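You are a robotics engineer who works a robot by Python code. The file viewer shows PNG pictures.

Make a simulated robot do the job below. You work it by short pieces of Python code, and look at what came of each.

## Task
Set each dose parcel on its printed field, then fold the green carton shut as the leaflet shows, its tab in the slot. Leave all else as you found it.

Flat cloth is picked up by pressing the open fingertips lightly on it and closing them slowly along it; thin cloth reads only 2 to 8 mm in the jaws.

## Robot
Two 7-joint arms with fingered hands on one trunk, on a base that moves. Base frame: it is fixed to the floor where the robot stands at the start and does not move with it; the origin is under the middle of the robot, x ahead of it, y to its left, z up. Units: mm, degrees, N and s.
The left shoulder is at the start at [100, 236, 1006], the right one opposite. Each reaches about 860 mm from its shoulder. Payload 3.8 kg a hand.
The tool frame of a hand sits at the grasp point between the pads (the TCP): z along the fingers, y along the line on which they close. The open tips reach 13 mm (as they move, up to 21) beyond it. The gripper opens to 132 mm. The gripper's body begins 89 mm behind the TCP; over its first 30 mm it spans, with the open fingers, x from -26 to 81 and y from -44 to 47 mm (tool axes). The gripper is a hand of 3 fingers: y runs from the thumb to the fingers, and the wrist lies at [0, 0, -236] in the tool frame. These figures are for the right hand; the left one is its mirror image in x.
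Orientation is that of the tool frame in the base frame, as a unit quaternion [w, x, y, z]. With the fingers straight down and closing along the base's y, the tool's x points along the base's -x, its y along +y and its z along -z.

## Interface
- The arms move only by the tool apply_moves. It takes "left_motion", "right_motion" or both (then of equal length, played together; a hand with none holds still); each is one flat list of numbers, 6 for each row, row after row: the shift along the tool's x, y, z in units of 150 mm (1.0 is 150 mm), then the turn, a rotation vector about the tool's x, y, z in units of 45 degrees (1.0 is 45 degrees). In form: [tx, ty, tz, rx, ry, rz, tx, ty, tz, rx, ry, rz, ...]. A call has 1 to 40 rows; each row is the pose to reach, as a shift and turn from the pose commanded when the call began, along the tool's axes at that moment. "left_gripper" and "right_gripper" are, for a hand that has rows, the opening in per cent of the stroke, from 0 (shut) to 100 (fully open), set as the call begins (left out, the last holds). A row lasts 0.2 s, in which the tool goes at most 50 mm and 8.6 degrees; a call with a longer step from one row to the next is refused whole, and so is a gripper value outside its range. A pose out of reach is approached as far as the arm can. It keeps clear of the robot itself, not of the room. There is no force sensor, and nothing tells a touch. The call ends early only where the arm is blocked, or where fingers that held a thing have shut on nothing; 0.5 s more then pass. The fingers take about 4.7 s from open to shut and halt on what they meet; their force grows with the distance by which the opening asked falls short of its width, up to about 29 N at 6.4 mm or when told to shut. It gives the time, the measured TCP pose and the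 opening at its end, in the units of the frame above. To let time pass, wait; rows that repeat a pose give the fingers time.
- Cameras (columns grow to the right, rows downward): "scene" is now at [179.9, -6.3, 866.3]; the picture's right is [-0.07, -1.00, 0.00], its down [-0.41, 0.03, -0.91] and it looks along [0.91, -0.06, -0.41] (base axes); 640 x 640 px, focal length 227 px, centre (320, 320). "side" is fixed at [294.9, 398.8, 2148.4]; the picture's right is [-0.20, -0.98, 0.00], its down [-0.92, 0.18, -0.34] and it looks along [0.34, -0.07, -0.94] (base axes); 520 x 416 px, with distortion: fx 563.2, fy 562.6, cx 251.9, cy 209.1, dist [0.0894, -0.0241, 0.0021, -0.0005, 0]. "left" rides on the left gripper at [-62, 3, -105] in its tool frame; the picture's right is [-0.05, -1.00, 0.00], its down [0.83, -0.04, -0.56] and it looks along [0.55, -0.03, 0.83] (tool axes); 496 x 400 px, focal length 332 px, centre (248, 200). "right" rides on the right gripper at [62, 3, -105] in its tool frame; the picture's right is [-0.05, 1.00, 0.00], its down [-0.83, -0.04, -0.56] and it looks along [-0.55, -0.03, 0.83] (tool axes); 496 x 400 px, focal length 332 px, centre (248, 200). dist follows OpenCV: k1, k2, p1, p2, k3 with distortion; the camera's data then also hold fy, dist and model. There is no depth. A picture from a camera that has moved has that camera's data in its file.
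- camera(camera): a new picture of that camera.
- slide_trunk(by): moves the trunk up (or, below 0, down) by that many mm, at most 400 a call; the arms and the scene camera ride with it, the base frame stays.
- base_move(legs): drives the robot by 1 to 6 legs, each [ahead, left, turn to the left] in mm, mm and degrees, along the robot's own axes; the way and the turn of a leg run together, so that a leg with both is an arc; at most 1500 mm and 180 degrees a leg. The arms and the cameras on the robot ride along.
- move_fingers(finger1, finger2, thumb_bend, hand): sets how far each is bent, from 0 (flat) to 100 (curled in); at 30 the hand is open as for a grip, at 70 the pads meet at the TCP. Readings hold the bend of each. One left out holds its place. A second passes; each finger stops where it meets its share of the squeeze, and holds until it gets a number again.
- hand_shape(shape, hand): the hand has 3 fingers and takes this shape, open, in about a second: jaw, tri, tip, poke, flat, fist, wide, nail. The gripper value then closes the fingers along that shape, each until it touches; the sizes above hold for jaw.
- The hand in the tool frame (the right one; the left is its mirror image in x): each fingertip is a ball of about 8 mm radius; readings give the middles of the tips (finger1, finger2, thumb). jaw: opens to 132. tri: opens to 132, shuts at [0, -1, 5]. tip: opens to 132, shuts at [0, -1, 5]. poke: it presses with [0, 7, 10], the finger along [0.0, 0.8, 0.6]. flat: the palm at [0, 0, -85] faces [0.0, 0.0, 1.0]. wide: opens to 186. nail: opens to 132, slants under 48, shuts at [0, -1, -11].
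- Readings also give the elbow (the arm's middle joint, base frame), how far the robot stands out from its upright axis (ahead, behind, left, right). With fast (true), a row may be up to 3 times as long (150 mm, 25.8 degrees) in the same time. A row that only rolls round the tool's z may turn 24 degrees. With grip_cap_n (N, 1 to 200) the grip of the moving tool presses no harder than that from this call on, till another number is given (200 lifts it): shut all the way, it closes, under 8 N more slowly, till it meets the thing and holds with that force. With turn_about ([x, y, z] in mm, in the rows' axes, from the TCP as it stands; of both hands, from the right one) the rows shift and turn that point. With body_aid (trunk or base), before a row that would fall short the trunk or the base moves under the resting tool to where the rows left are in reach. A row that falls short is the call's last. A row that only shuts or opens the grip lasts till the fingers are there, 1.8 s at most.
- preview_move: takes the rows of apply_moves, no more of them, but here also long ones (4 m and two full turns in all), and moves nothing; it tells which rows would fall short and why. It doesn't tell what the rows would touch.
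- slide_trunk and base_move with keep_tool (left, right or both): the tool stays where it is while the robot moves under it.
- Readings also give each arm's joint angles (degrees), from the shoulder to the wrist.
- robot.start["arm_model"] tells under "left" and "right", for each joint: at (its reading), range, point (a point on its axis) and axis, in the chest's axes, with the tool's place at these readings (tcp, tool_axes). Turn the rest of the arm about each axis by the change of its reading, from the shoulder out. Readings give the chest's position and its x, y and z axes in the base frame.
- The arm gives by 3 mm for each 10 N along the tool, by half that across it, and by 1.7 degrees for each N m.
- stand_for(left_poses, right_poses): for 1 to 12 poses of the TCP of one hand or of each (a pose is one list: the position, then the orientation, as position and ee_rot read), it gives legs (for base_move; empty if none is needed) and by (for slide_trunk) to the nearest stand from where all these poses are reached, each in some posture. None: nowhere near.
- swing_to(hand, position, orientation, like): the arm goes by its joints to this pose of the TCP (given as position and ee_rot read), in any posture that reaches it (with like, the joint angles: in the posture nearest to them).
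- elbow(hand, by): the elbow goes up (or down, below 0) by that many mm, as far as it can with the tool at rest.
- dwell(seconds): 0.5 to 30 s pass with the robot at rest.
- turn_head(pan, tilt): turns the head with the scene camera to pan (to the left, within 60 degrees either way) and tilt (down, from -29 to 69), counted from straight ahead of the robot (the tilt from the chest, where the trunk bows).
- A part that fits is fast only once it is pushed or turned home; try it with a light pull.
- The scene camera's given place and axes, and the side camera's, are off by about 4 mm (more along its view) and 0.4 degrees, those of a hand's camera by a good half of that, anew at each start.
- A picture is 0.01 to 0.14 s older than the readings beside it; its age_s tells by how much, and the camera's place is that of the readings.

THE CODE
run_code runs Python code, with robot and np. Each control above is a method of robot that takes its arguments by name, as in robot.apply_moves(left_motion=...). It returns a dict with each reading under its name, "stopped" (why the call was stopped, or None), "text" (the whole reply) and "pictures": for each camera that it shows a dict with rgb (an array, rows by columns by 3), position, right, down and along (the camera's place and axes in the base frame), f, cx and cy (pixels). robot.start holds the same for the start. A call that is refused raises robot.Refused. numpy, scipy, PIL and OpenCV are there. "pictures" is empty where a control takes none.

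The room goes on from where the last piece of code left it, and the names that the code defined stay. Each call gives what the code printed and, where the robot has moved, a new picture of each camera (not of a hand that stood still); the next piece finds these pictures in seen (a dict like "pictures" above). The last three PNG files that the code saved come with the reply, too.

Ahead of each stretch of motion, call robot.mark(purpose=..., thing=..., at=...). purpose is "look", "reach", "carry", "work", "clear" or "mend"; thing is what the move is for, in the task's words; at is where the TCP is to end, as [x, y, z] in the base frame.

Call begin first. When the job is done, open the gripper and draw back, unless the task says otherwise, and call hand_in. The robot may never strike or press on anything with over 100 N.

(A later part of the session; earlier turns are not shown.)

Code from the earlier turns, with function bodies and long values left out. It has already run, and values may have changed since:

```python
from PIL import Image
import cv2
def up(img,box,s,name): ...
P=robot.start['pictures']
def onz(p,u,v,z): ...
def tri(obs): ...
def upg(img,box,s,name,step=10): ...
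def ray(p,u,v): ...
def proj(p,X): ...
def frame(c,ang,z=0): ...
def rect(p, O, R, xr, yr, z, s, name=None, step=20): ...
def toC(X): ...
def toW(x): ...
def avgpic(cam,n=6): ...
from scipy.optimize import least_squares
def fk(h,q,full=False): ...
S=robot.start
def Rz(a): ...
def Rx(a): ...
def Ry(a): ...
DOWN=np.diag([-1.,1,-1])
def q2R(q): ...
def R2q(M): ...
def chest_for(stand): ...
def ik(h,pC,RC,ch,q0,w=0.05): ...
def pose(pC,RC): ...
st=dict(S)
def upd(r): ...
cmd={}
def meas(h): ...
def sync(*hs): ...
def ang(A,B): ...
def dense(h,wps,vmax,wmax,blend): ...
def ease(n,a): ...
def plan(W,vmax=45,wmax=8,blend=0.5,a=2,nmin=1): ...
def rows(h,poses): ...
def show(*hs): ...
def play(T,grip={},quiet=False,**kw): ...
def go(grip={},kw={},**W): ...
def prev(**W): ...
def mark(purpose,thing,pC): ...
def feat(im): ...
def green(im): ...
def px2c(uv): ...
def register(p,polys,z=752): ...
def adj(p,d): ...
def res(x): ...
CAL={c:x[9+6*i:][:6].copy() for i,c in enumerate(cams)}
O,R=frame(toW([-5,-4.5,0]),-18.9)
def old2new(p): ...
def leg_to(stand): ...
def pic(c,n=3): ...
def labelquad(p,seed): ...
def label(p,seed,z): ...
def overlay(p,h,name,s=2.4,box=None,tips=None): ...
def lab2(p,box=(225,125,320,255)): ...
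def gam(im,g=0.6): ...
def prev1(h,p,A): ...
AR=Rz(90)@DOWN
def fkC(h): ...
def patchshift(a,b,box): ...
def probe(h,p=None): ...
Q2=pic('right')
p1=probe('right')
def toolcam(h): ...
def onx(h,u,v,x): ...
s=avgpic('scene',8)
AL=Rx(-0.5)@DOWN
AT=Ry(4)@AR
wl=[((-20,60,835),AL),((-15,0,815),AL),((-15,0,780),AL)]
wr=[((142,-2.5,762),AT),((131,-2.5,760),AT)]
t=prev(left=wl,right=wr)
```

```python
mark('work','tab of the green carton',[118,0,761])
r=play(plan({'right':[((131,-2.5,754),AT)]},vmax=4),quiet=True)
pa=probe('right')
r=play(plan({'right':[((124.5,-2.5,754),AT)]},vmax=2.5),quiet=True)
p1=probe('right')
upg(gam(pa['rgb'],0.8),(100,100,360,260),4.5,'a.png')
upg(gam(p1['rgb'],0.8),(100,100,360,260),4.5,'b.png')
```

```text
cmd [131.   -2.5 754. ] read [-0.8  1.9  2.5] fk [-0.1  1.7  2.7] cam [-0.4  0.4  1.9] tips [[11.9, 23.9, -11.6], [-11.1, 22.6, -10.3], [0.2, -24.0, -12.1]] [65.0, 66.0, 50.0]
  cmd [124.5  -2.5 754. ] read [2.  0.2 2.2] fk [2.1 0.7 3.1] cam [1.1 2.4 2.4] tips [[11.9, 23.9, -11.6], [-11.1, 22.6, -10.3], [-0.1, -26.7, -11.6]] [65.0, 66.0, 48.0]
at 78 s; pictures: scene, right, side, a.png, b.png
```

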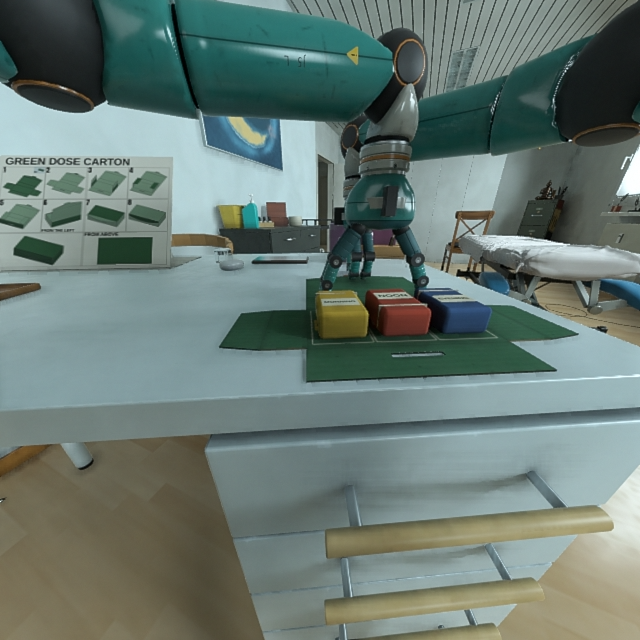

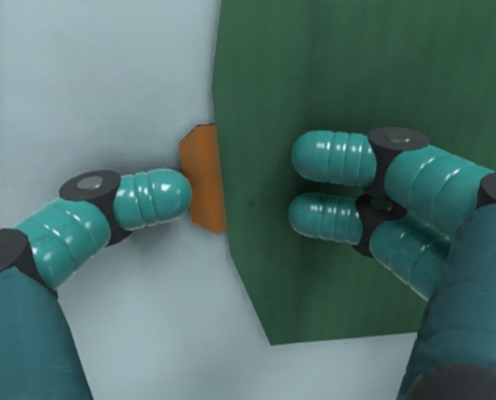

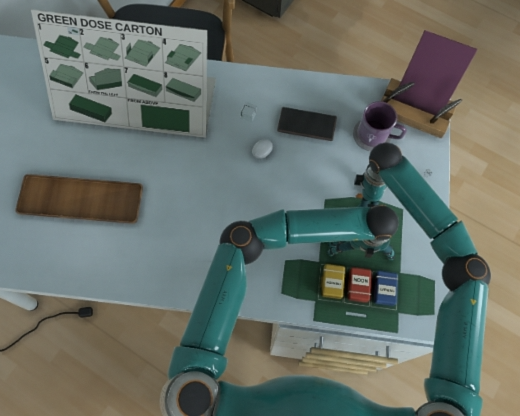

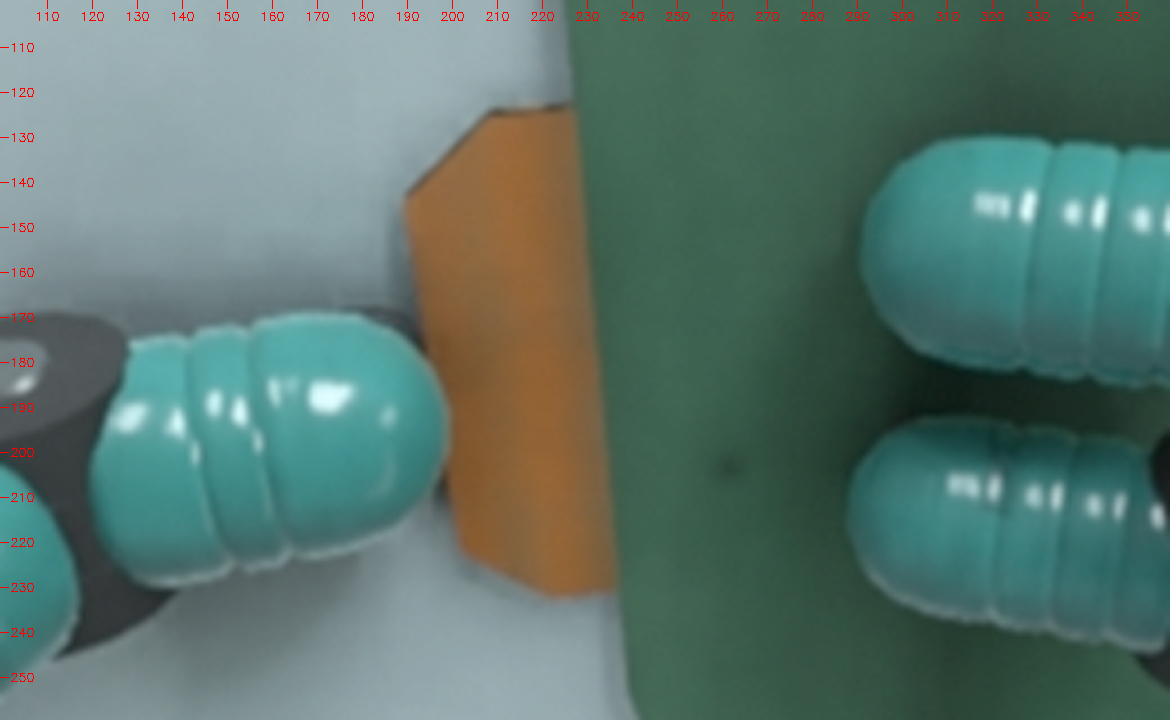

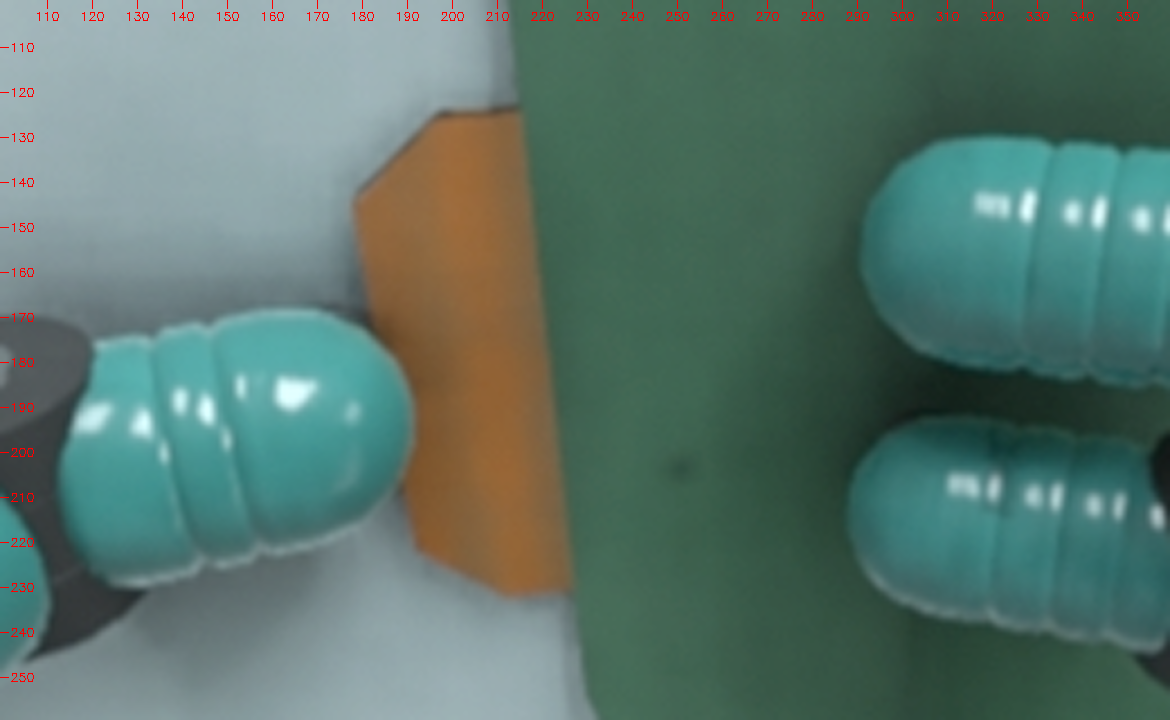

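```python
r=play(plan({'right':[((124.3,-2.5,758),AT),((122.5,-2.5,762),AT)]},vmax=2.5),quiet=True)
p1=probe('right')
upg(gam(p1['rgb'],0.8),(100,80,360,260),4.5,'a.png')
```

```text
cmd [122.5  -2.5 762. ] read [ 3.2 -0.6  1.5] fk [2.  0.7 1.5] cam [ 1.9 -0.8  0.7] tips [[11.9, 23.9, -11.6], [-11.1, 22.6, -10.3], [-0.4, -24.7, -10.8]] [65.0, 66.0, 49.0]
at 80 s; pictures: scene, right, side, a.png
```

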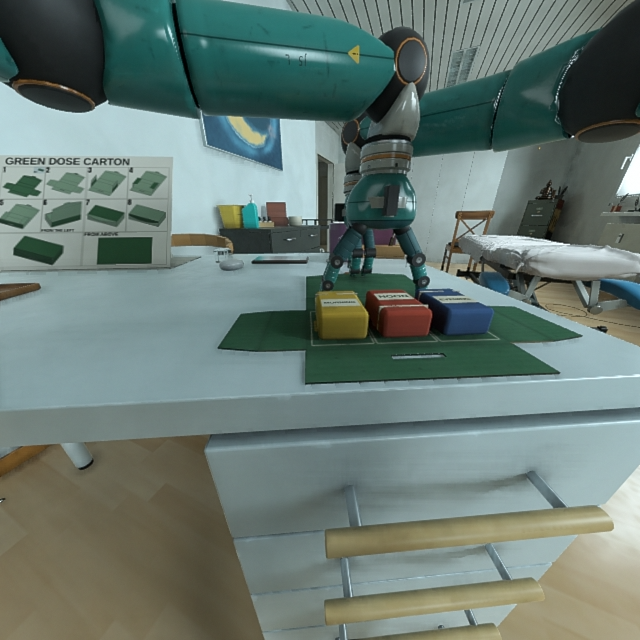

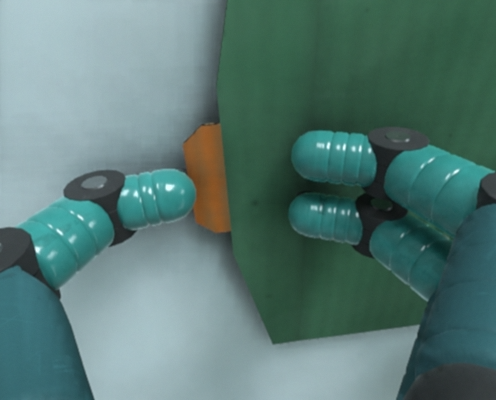

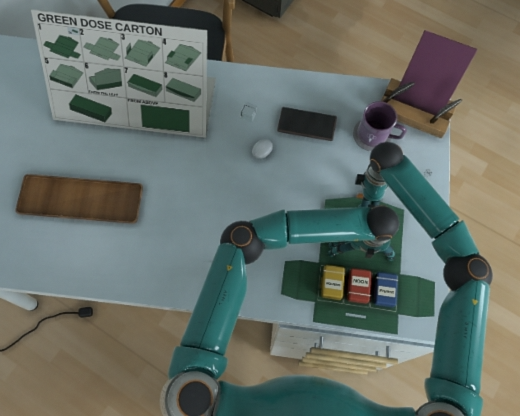

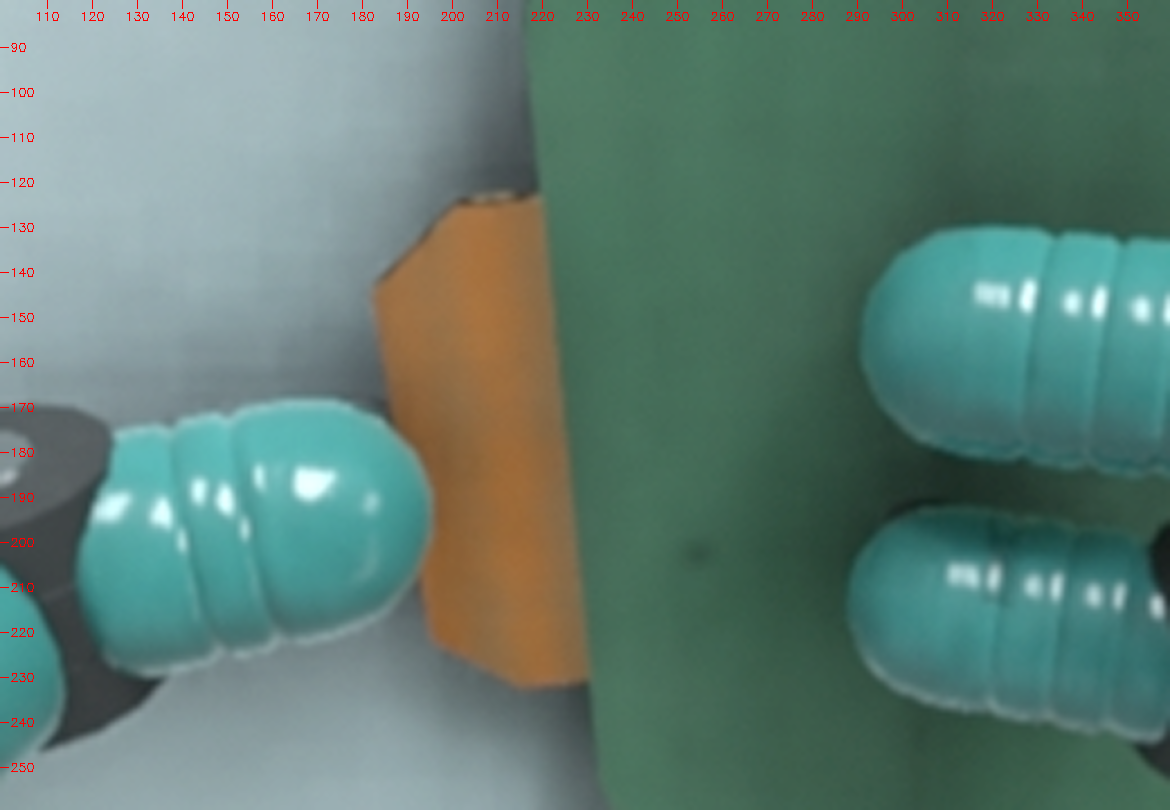

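```python
NT=np.array([0,-17,-1.8])
def atp(pt,A,N): return (np.array(pt,float)-A@N,A)
w=[atp((139.6,-2.5,762.4),Ry(-8.6)@AR,NT),atp((137.6,-2.5,764.5),Ry(-12.6)@AR,NT)]
r=play(plan({'right':w},vmax=2.5,wmax=3.5,blend=0.1),quiet=True)
p1=probe('right')
upg(gam(p1['rgb'],0.8),(100,80,360,260),4.5,'a.png')
upg(gam(avgpic('scene')['rgb'],0.8),(295,240,435,300),8,'b.png')
```

```text
cmd [121.4  -2.5 759. ] read [0.9 1.8 1.2] fk [1.4 1.2 2.1] cam [ 3.6 -0.4  0.8] tips [[12.3, 22.4, -11.9], [-12.5, 23.1, -11.2], [-0.4, -23.0, -12.8]] [67.0, 67.0, 49.0]
at 82 s; pictures: scene, right, side, a.png, b.png
```

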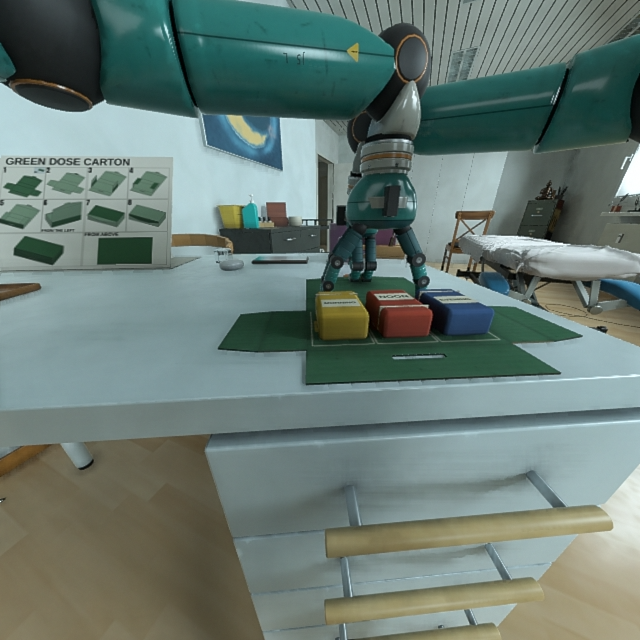

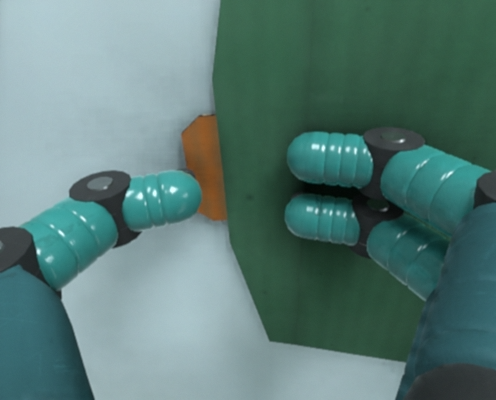

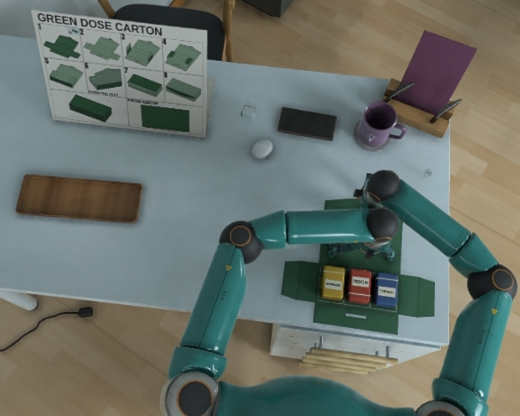

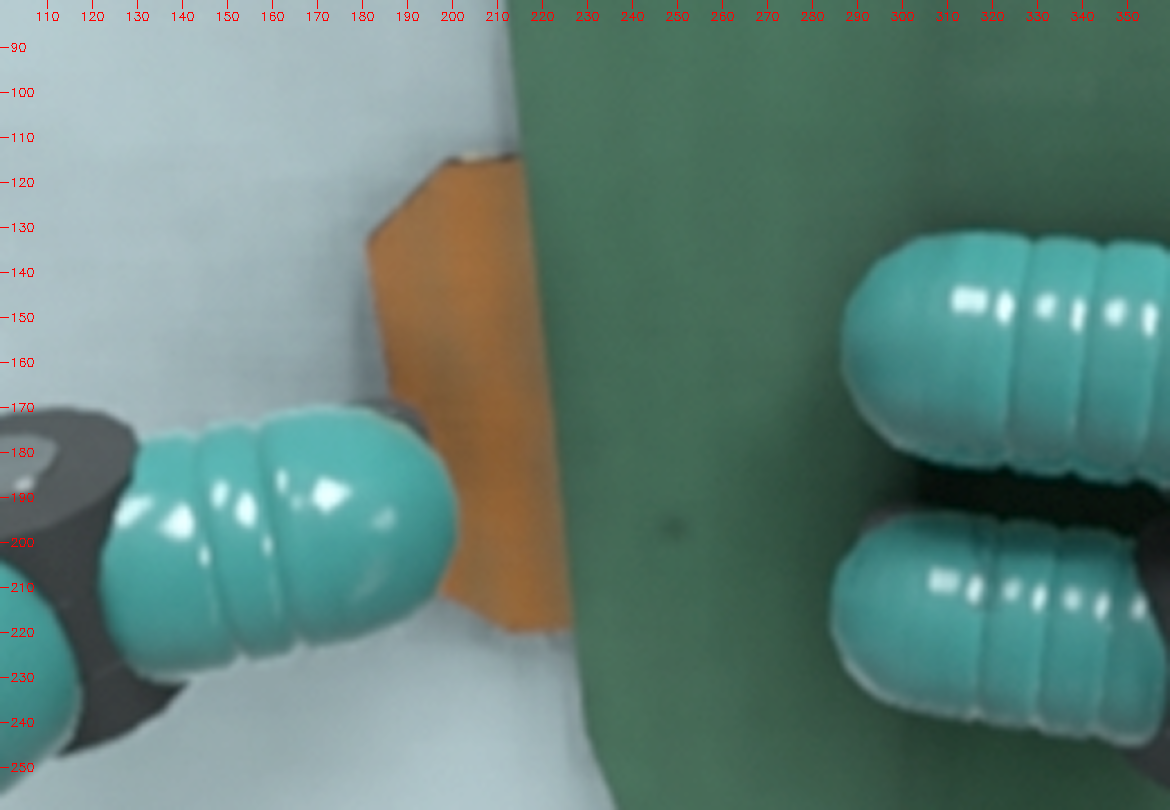

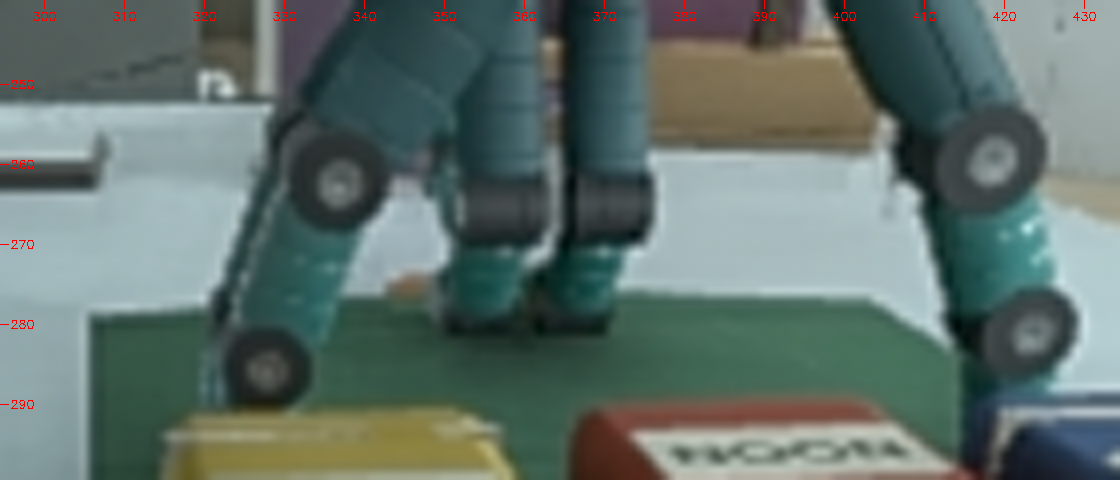

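```python
def carton(cs):
    # cs: x,y,yaw, angles (deg): wl,fl,wr,fr,fw,bw,lid,flap,tab
    g=lambda k:cs.get(k,0.);z0=cs.get('z',757.3)
    def chain(s0,Ls,As):
        o=[np.array([s0,0.])];a=0;dirs=[]
        for L,A in zip(Ls,As):
            a+=np.radians(A);d=np.array([np.cos(a),np.sin(a)]);dirs.append(d);o.append(o[-1]+L*d)
        return o,dirs
    Pn={}
    Pn['base']=[(-51,-101.5,0),(51,-101.5,0),(51,101.5,0),(-51,101.5,0)]
    o,d=chain(51,[50,106.5,29.7,13],[g('bw'),g('lid'),g('flap'),g('tab')]);X=lambda p,y:(p[0],y,p[1])
    Pn['bw']=[X(o[0],-102),X(o[1],-102),X(o[1],102),X(o[0],102)]
    Pn['lid']=[X(o[1],-102),X(o[2],-102),X(o[2],102),X(o[1],102)]
    Pn['flap']=[X(o[2],-102),X(o[2]+14*d[2],-102),X(o[3],-35),X(o[3],35),X(o[2]+14*d[2],102),X(o[2],102)]
    Pn['tab']=[X(o[3],-22),X(o[3]+6.3*d[3],-22),X(o[4],-16.5),X(o[4],16.5),X(o[3]+6.3*d[3],22),X(o[3],22)]
    o,d=chain(51,[49],[g('fw')]);X=lambda p,y:(-p[0],y,p[1])
    Pn['fw']=[X(o[0],-102),X(o[1],-102),X(o[1],102),X(o[0],102)]
    Pn['slot']=[X(o[0]+16*d[0],-24.5),X(o[0]+22*d[0],-24.5),X(o[0]+22*d[0],24.5),X(o[0]+16*d[0],24.5)]
    for s,k in((1,'l'),(-1,'r')):
        o,d=chain(101.5,[46.5,39.5],[g('w'+k),g('f'+k)]);X=lambda p,x:(x,s*p[0],p[1])
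        Pn['w'+k]=[X(o[0],-50.7),X(o[1],-50.7),X(o[1],50.7),X(o[0],50.7)]
        Pn['f'+k]=[X(o[1],-50.7),X(o[2],-42.5),X(o[2],42.5),X(o[1],50.7)]
    return {k:np.array(v,float)@Rz(g('yaw')).T+np.array([g('x'),g('y'),z0]) for k,v in Pn.items()}
def draw(p,cs,name,box=None,s=2.4,g=0.8,keys=None):
    Hh,Ww=p['rgb'].shape[:2];x0,y0,x1,y1=box or(0,0,Ww,Hh)
    im=cv2.resize(np.ascontiguousarray(gam(p['rgb'],g)[y0:y1,x0:x1]),None,fx=s,fy=s,interpolation=cv2.INTER_CUBIC)
    for k,v in carton(cs).items():
        if keys and k not in keys:continue
        W=toW(v)
        if ((W-p['position'])@p['along']).min()<15:continue
        cv2.polylines(im,[((proj(p,W)-[x0,y0]+0.5)*s*16).astype(np.int32)],True,(255,255,0),1,cv2.LINE_AA,4)
    step=20 if s<5 else 10
    for x in range((x0//step+1)*step,x1,step):
        X=int((x-x0+0.5)*s);cv2.line(im,(X,0),(X,8),(255,0,0),1);cv2.putText(im,str(x),(X-12,20),0,0.4,(255,0,0),1)
    for y in range((y0//step+1)*step,y1,step):
        Y=int((y-y0+0.5)*s);cv2.line(im,(0,Y),(8,Y),(255,0,0),1);cv2.putText(im,str(y),(10,Y+4),0,0.4,(255,0,0),1)
    Image.fromarray(im).save(name)
def fit(cs,keys,ob,w=0.02):
    x0=np.array([cs.get(k,757.3 if k=='z' else 0.) for k in keys],float)
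    def f(x):
        c=dict(cs);c.update(zip(keys,x));M=carton(c)
        return np.r_[np.concatenate([proj(p,toW(M[k][i]))[0]-uv for p,k,i,uv in ob]),w*(x-x0)]
    s=least_squares(f,x0);c=dict(cs);c.update(zip(keys,np.round(s.x,1).tolist()));print(c,'rms %.2f'%np.sqrt(np.mean(s.fun[:-len(keys)]**2)));return c
q=adj(p1,CAL['right'])
CS=fit(dict(x=-106,y=-1),['x','y','yaw','flap','tab'],[(q,'tab',0,(215,114.5)),(q,'tab',1,(198.5,116)),(q,'tab',2,(181,133.5)),(q,'tab',4,(211,219.5)),(q,'tab',5,(227,219.3)),(q,'flap',4,(269,341))])
qa=adj(pa,CAL['right'])
fit(dict(x=-102,y=-1),['x','y','yaw','flap','tab'],[(qa,'tab',0,(227,124)),(qa,'tab',1,(208.5,125)),(qa,'tab',2,(189.5,143.5)),(qa,'tab',3,(201.5,221)),(qa,'tab',4,(220.5,231.5)),(qa,'tab',5,(236.5,230.5))])
draw(q,CS,'a.png',box=(140,60,420,380),s=3.5)
```

```text
{'x': -104.0, 'y': -2.4, 'yaw': -0.3, 'flap': -2.1, 'tab': 14.9} rms 0.73
{'x': -101.5, 'y': 0.2, 'yaw': -0.5, 'flap': -1.8, 'tab': 1.1} rms 0.42
at 82 s; pictures: a.png
```

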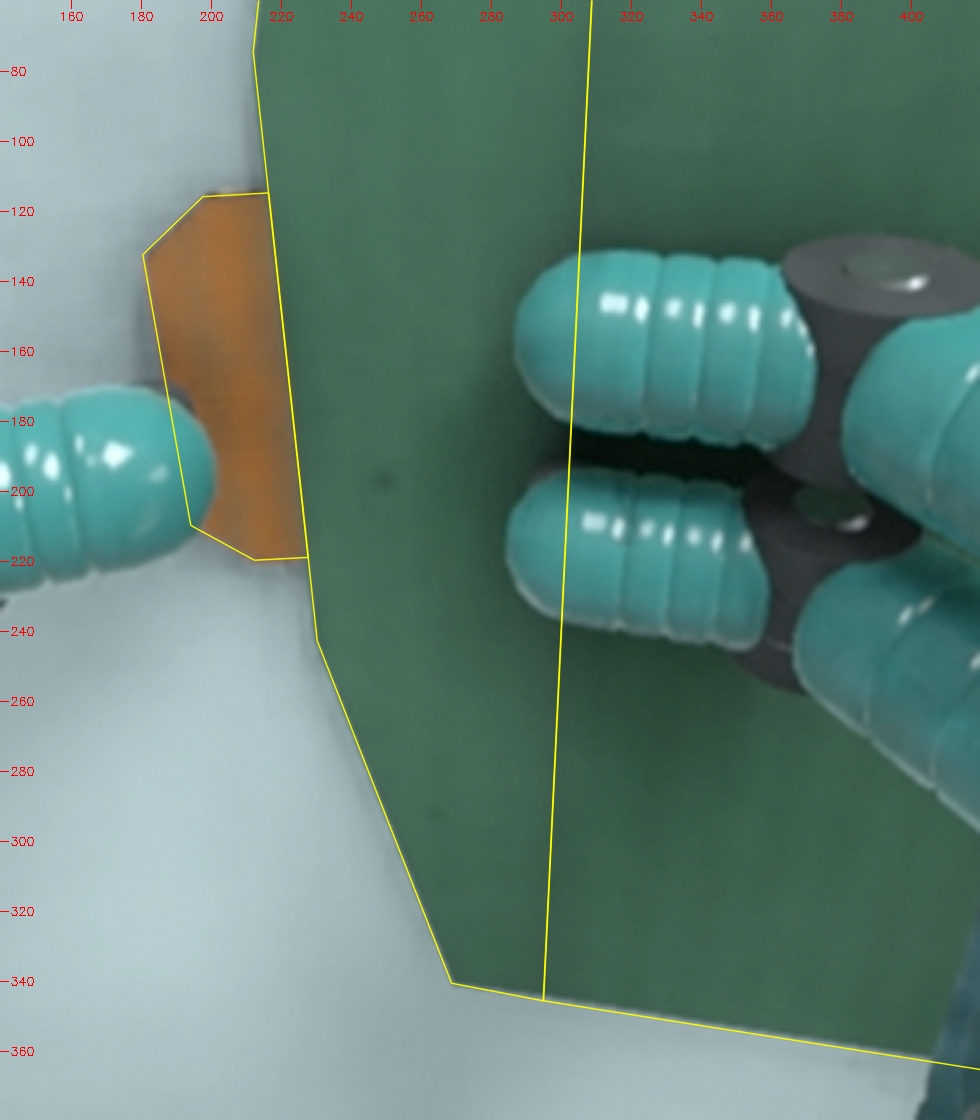

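```python
tp=lambda x,z,a,y=-3:atp((x,y,z),Ry(a)@AR,NT)
r=play(plan({'right':[tp(148,764,-3),tp(148,756,3),tp(142.5,756.2,3),tp(141,758.5,1)]},vmax=4,wmax=4,blend=0.15),quiet=True)
pa=probe('right')
r=play(plan({'right':[tp(139.5,762,-5),tp(137.3,764.5,-10),tp(134.8,766.3,-13)]},vmax=2.5,wmax=3.5,blend=0.1),quiet=True)
p1=probe('right')
upg(gam(pa['rgb'],0.8),(100,80,360,260),4.5,'a.png')
upg(gam(p1['rgb'],0.8),(100,80,360,260),4.5,'b.png')
```

```text
cmd [124.  -3. 757.] read [1.1 0.6 1.5] fk [0.2 1.1 1.6] cam [0.2 0.5 1. ] tips [[12.5, 22.7, -11.2], [-11.8, 22.3, -11.2], [-0.2, -24.8, -10.2]] [66.0, 66.0, 49.0]
  cmd [118.6  -3.  760.7] read [1.7 0.6 0.9] fk [ 2.3  1.5 -0.1] cam [6.3 1.6 1.5] tips [[11.6, 22.1, -10.3], [-12.0, 21.4, -10.8], [-0.1, -23.6, -12.1]] [66.0, 66.0, 49.0]
at 86 s; pictures: scene, side, a.png, b.png
```

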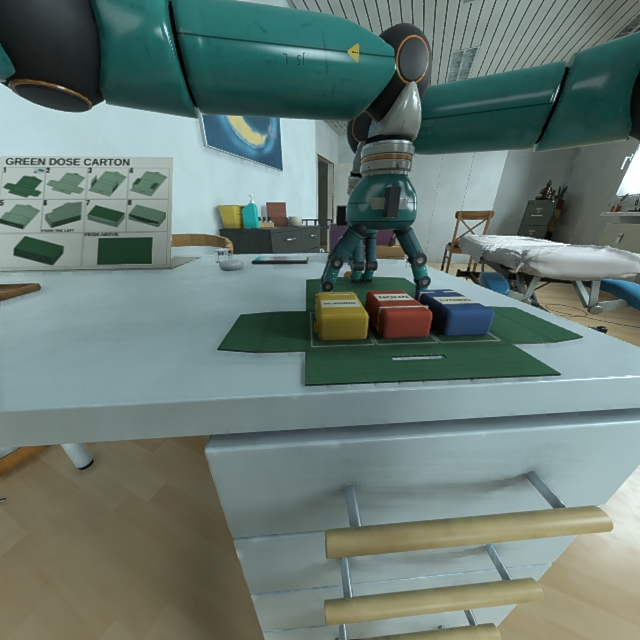

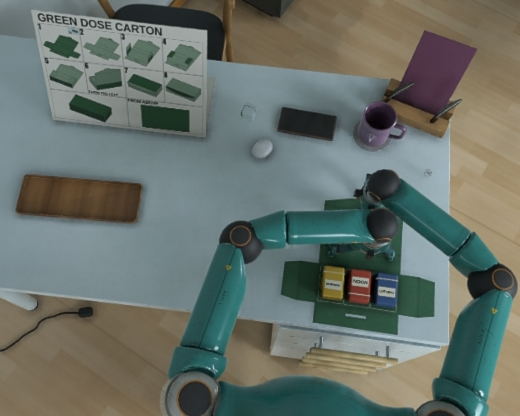

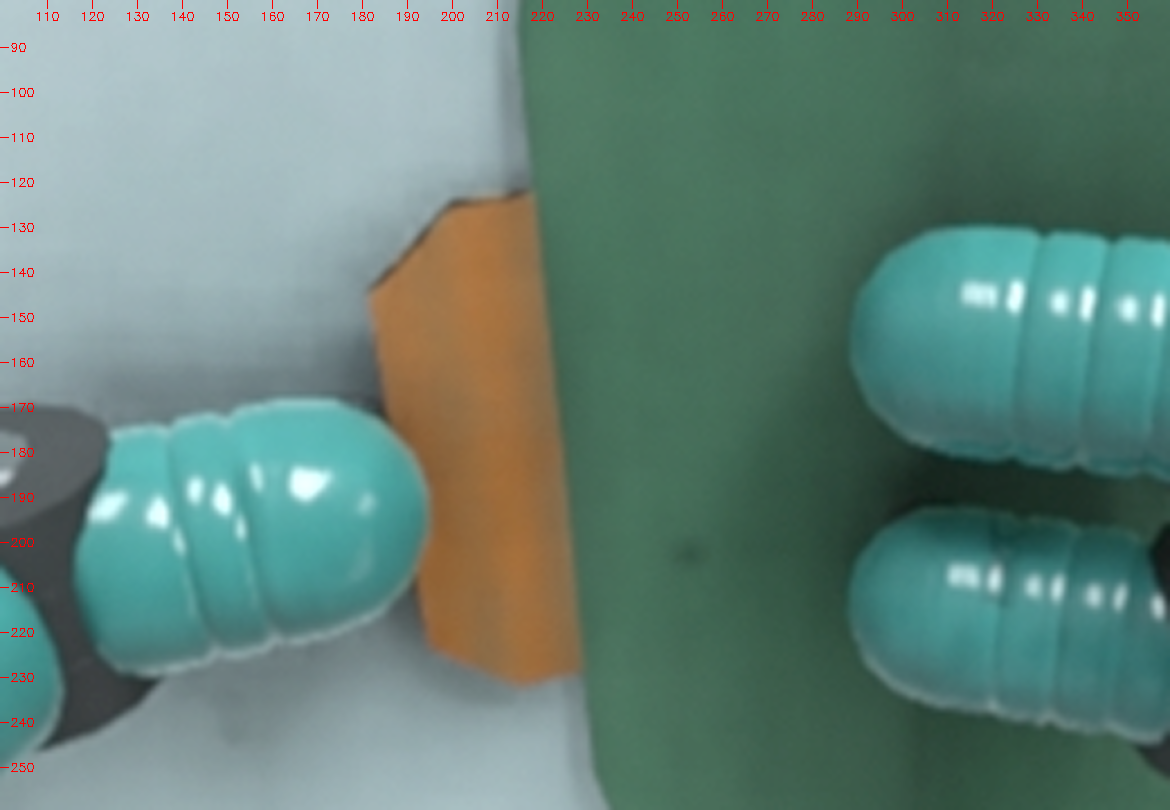

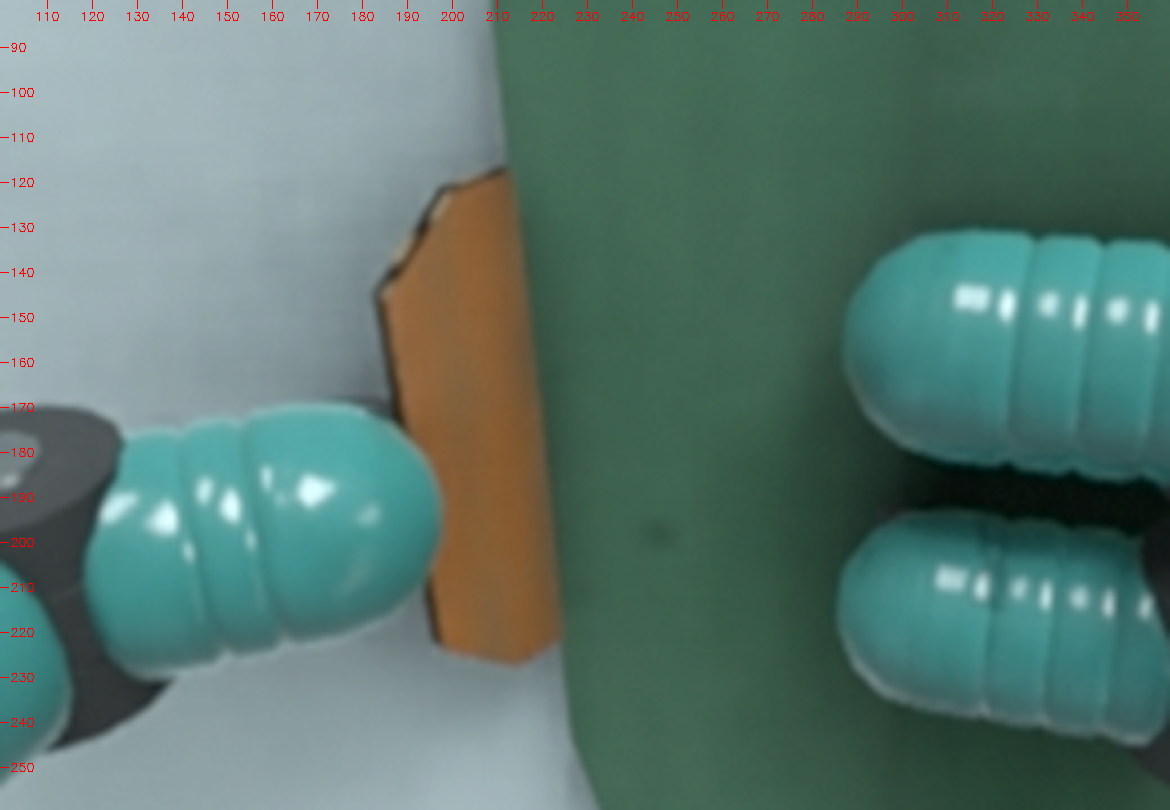

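```python
q=adj(p1,CAL['right'])
CS=fit(CS,['x','y','flap','tab'],[(q,'tab',0,(212,118)),(q,'tab',1,(199.5,122.5)),(q,'tab',2,(185,145)),(q,'tab',3,(197.5,222.5)),(q,'tab',4,(214,226.5)),(q,'tab',5,(224,221))])
r=play(plan({'right':[tp(131,767.3,-13),tp(127.5,767,-13),tp(124.5,766,-12)]},vmax=2.5,wmax=3.5,blend=0.1),quiet=True)
pa=probe('right')
r=play(plan({'right':[tp(136,767,-12)]},vmax=4),quiet=True)
p1=probe('right')
upg(gam(pa['rgb'],0.8),(100,80,360,260),4.5,'a.png')
upg(gam(p1['rgb'],0.8),(100,80,360,260),4.5,'b.png')
```

```text
{'x': -104.7, 'y': 0.7, 'yaw': -0.3, 'flap': -1.8, 'tab': 57.2} rms 0.82
  cmd [108.2  -3.  760.7] read [11.8  0.3  0.4] fk [12.1  1.6  0. ] cam [12.9  0.6  0.7] tips [[12.5, 23.5, -11.1], [-12.1, 24.2, -10.9], [-0.1, -23.6, -12.1]] [66.0, 65.0, 50.0]
  cmd [119.7  -3.  761.7] read [11.   2.6  1.8] fk [10.5  2.6  0.9] cam [10.5  1.8  1.1] tips [[12.3, 25.1, -10.2], [-11.5, 23.4, -9.9], [-0.1, -23.6, -12.1]] [64.0, 65.0, 50.0]
at 88 s; pictures: scene, right, side, a.png, b.png
```

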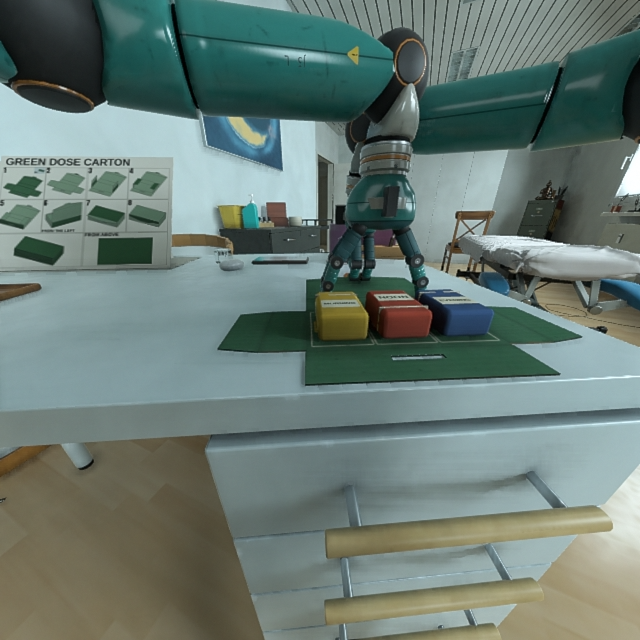

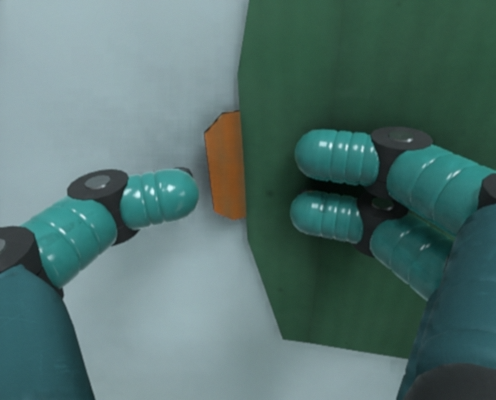

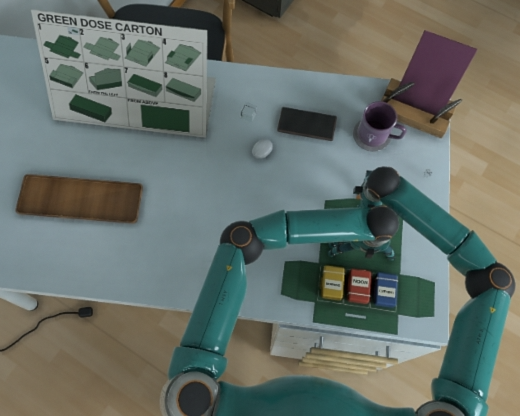

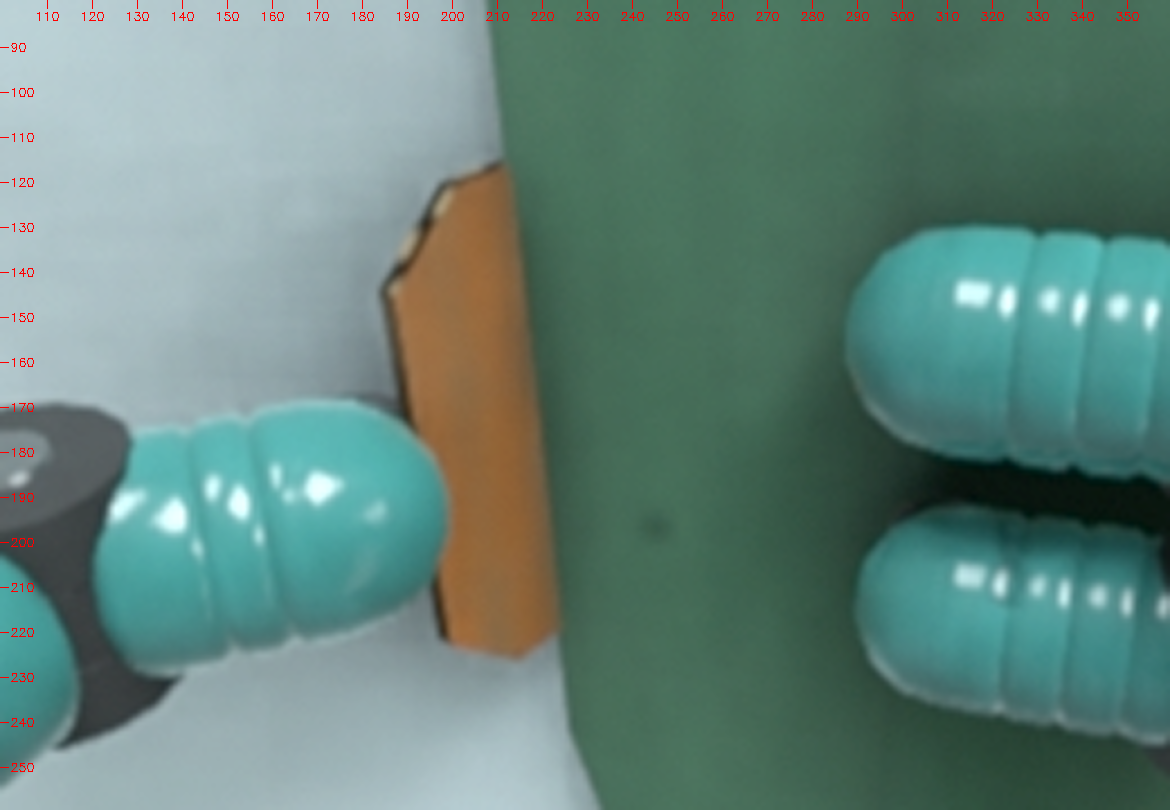

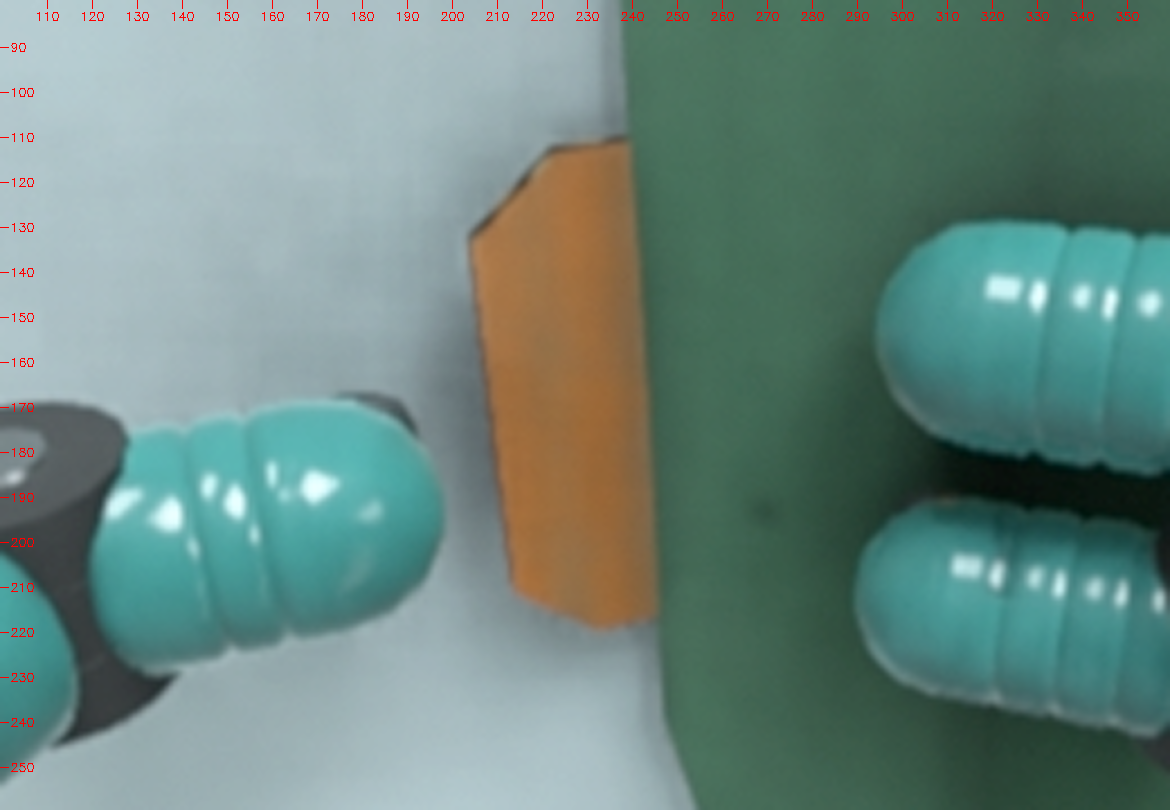

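```python
print({k:v for k,v in st.items() if k not in S});print(r['text'][-400:])
q=adj(p1,CAL['right'])
CS=fit(CS,['x','y','flap','tab'],[(q,'tab',0,(239.5,111)),(q,'tab',1,(223,113)),(q,'tab',2,(204.5,133)),(q,'tab',3,(213.5,210.5)),(q,'tab',4,(232,219)),(q,'tab',5,(245.5,216.5))])
print(meas('right')[0],cmd['right'][0],ang(meas('right')[1],cmd['right'][1]))
```

```text
{'stopped in leg 1': 'the robot was blocked; the commanded pose is now the measured one', "left joints allow a turn about the tool's z of": [160.0, -180.0], "right joints allow a turn about the tool's z of": [290.0, -50.0], 'taken': '', 'right hand out of reach, approached as far as the arm can': 'row 3 (row 3: the arm would meet the other arm; short by 4.0 mm and 0.0 degrees)'}
, -124.3]
right_elbow: [455.9, -137.4, 981.3]
right joints allow a turn about the tool's z of: [290.0, -50.0]
trunk travel left (down, up): [-307.0, 175.0]
robot x, y, heading: [178.4, 312.8, -18.5]
stands out: [710.0, 288.0, 304.0, 410.0]
chest position: [229.7, 294.7, 1008.3]
chest axes: [[0.804, -0.269, -0.5303], [0.3171, 0.9484, -0.0001], [0.5029, -0.1681, 0.8478]]
head pan, tilt: [-3.9, 24.4]
{'x': -105.4, 'y': -1.2, 'yaw': -0.3, 'flap': -1.3, 'tab': 29.2} rms 0.68
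[130.7  -0.4 763.5] [119.7  -3.  761.7] 0.27137187548062114
at 88 s; pictures: none, as the robot has not moved
```

```python
KN=set(S.keys())|{"left joints allow a turn about the tool's z of","right joints allow a turn about the tool's z of"}
def play(T,grip={},quiet=False,**kw):
    n=len(next(iter(T.values())));i=0
    while i<n:
        a=dict(kw)
        for h in T:
            a[h+'_motion']=rows(h,T[h][i:i+40])
        t=robot.preview_move(**{k:v for k,v in a.items() if k.endswith('_motion')})['text']
        if 'every row is in reach' not in t: raise RuntimeError('preview: '+t)
        for h in T:
            if h in grip and i==0:a[h+'_gripper']=float(grip[h])
        r=upd(robot.apply_moves(**a))
        for h in T: cmd[h]=T[h][min(i+39,n-1)]
        ex=[l for l in r['text'].split('\n') if l.split(':')[0] not in KN]
        if ex or r.get('stopped'):
            show(*T);sync(*T);raise RuntimeError(str(ex))
        i+=40
    if not quiet:show(*T)
    return r
cmd['right']=(cmd['right'][0]+[10.3,1.8,0.6],cmd['right'][1])
tp=lambda x,z,a,y=-1:atp((x,y,z),Ry(a)@AR,NT)
r=play(plan({'right':[tp(146,757.3,0),tp(142,757.3,0),tp(138.7,760.8,-4),tp(134.5,763,-6),tp(126.5,763.3,-6)]},vmax=3.5,wmax=4,blend=0.15),quiet=True)
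pa=probe('right')
upg(gam(pa['rgb'],0.8),(100,80,360,260),4.5,'a.png')
```

```text
cmd [109.8  -1.  759.7] read [ 0.6  0.1 -1.1] fk [ 1.7 -0.2 -1.3] cam [ 3.1 -1.7 -0.6] tips [[12.2, 23.4, -11.0], [-11.6, 23.8, -11.0], [0.5, -23.2, -12.2]] [66.0, 66.0, 51.0]
at 91 s; pictures: scene, right, side, a.png
```

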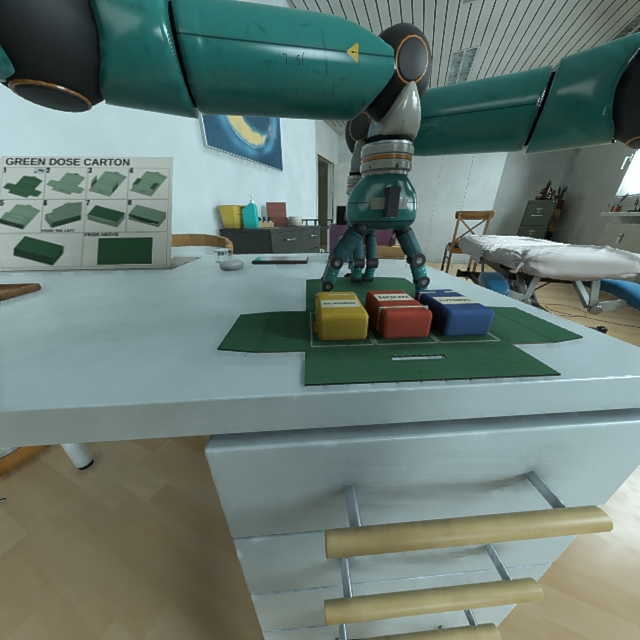

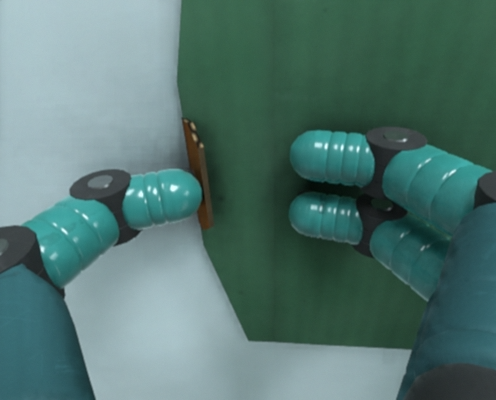

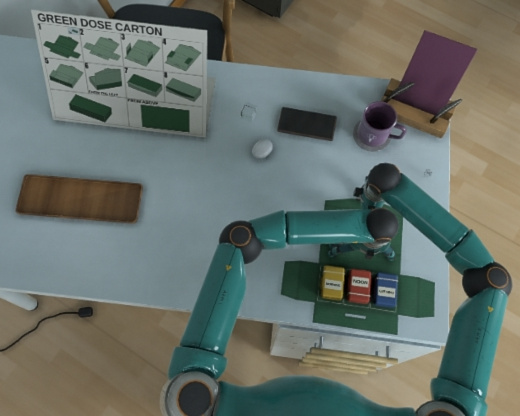

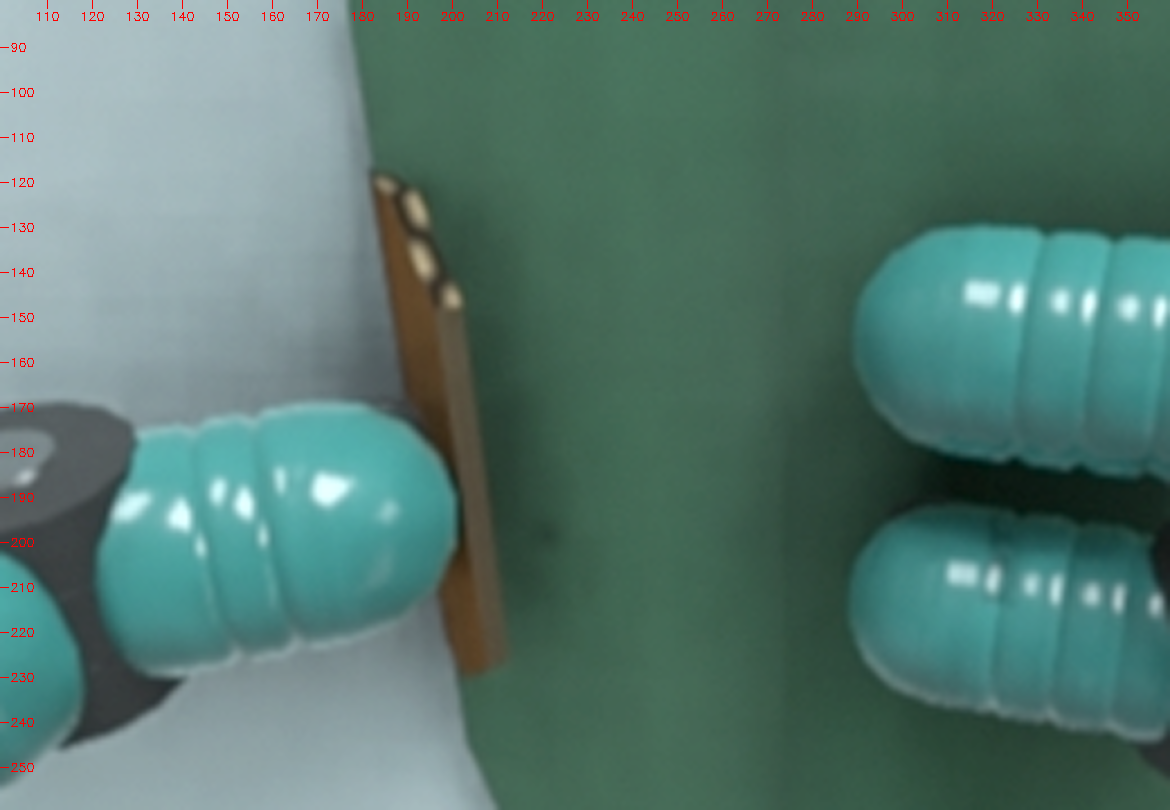

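```python
q=adj(pa,CAL['right'])
fit(dict(CS,tab=115),['x','y','flap','tab'],[(q,'tab',0,(184,117.5)),(q,'tab',2,(202,144)),(q,'tab',3,(212,226.5)),(q,'flap',4,(248,340)),(q,'flap',3,(203.5,245))])
mark('clear','tab of the green carton',[118,0,765])
r=play(plan({'right':[tp(139,766,-4)]},vmax=5),quiet=True)
p1=probe('right')
upg(gam(p1['rgb'],0.8),(100,80,360,260),4.5,'a.png')
```

```text
{'x': -105.8, 'y': -2.3, 'yaw': -0.3, 'flap': -2.1, 'tab': 128.5} rms 0.65
  cmd [122.2  -1.  763. ] read [ 1.1 -0.1  0.5] fk [2.1 1.6 0.7] cam [1.7 1.8 1.7] tips [[12.2, 23.4, -11.0], [-11.9, 23.2, -9.4], [0.2, -23.9, -11.5]] [65.0, 65.0, 50.0]
at 93 s; pictures: scene, right, side, a.png
```

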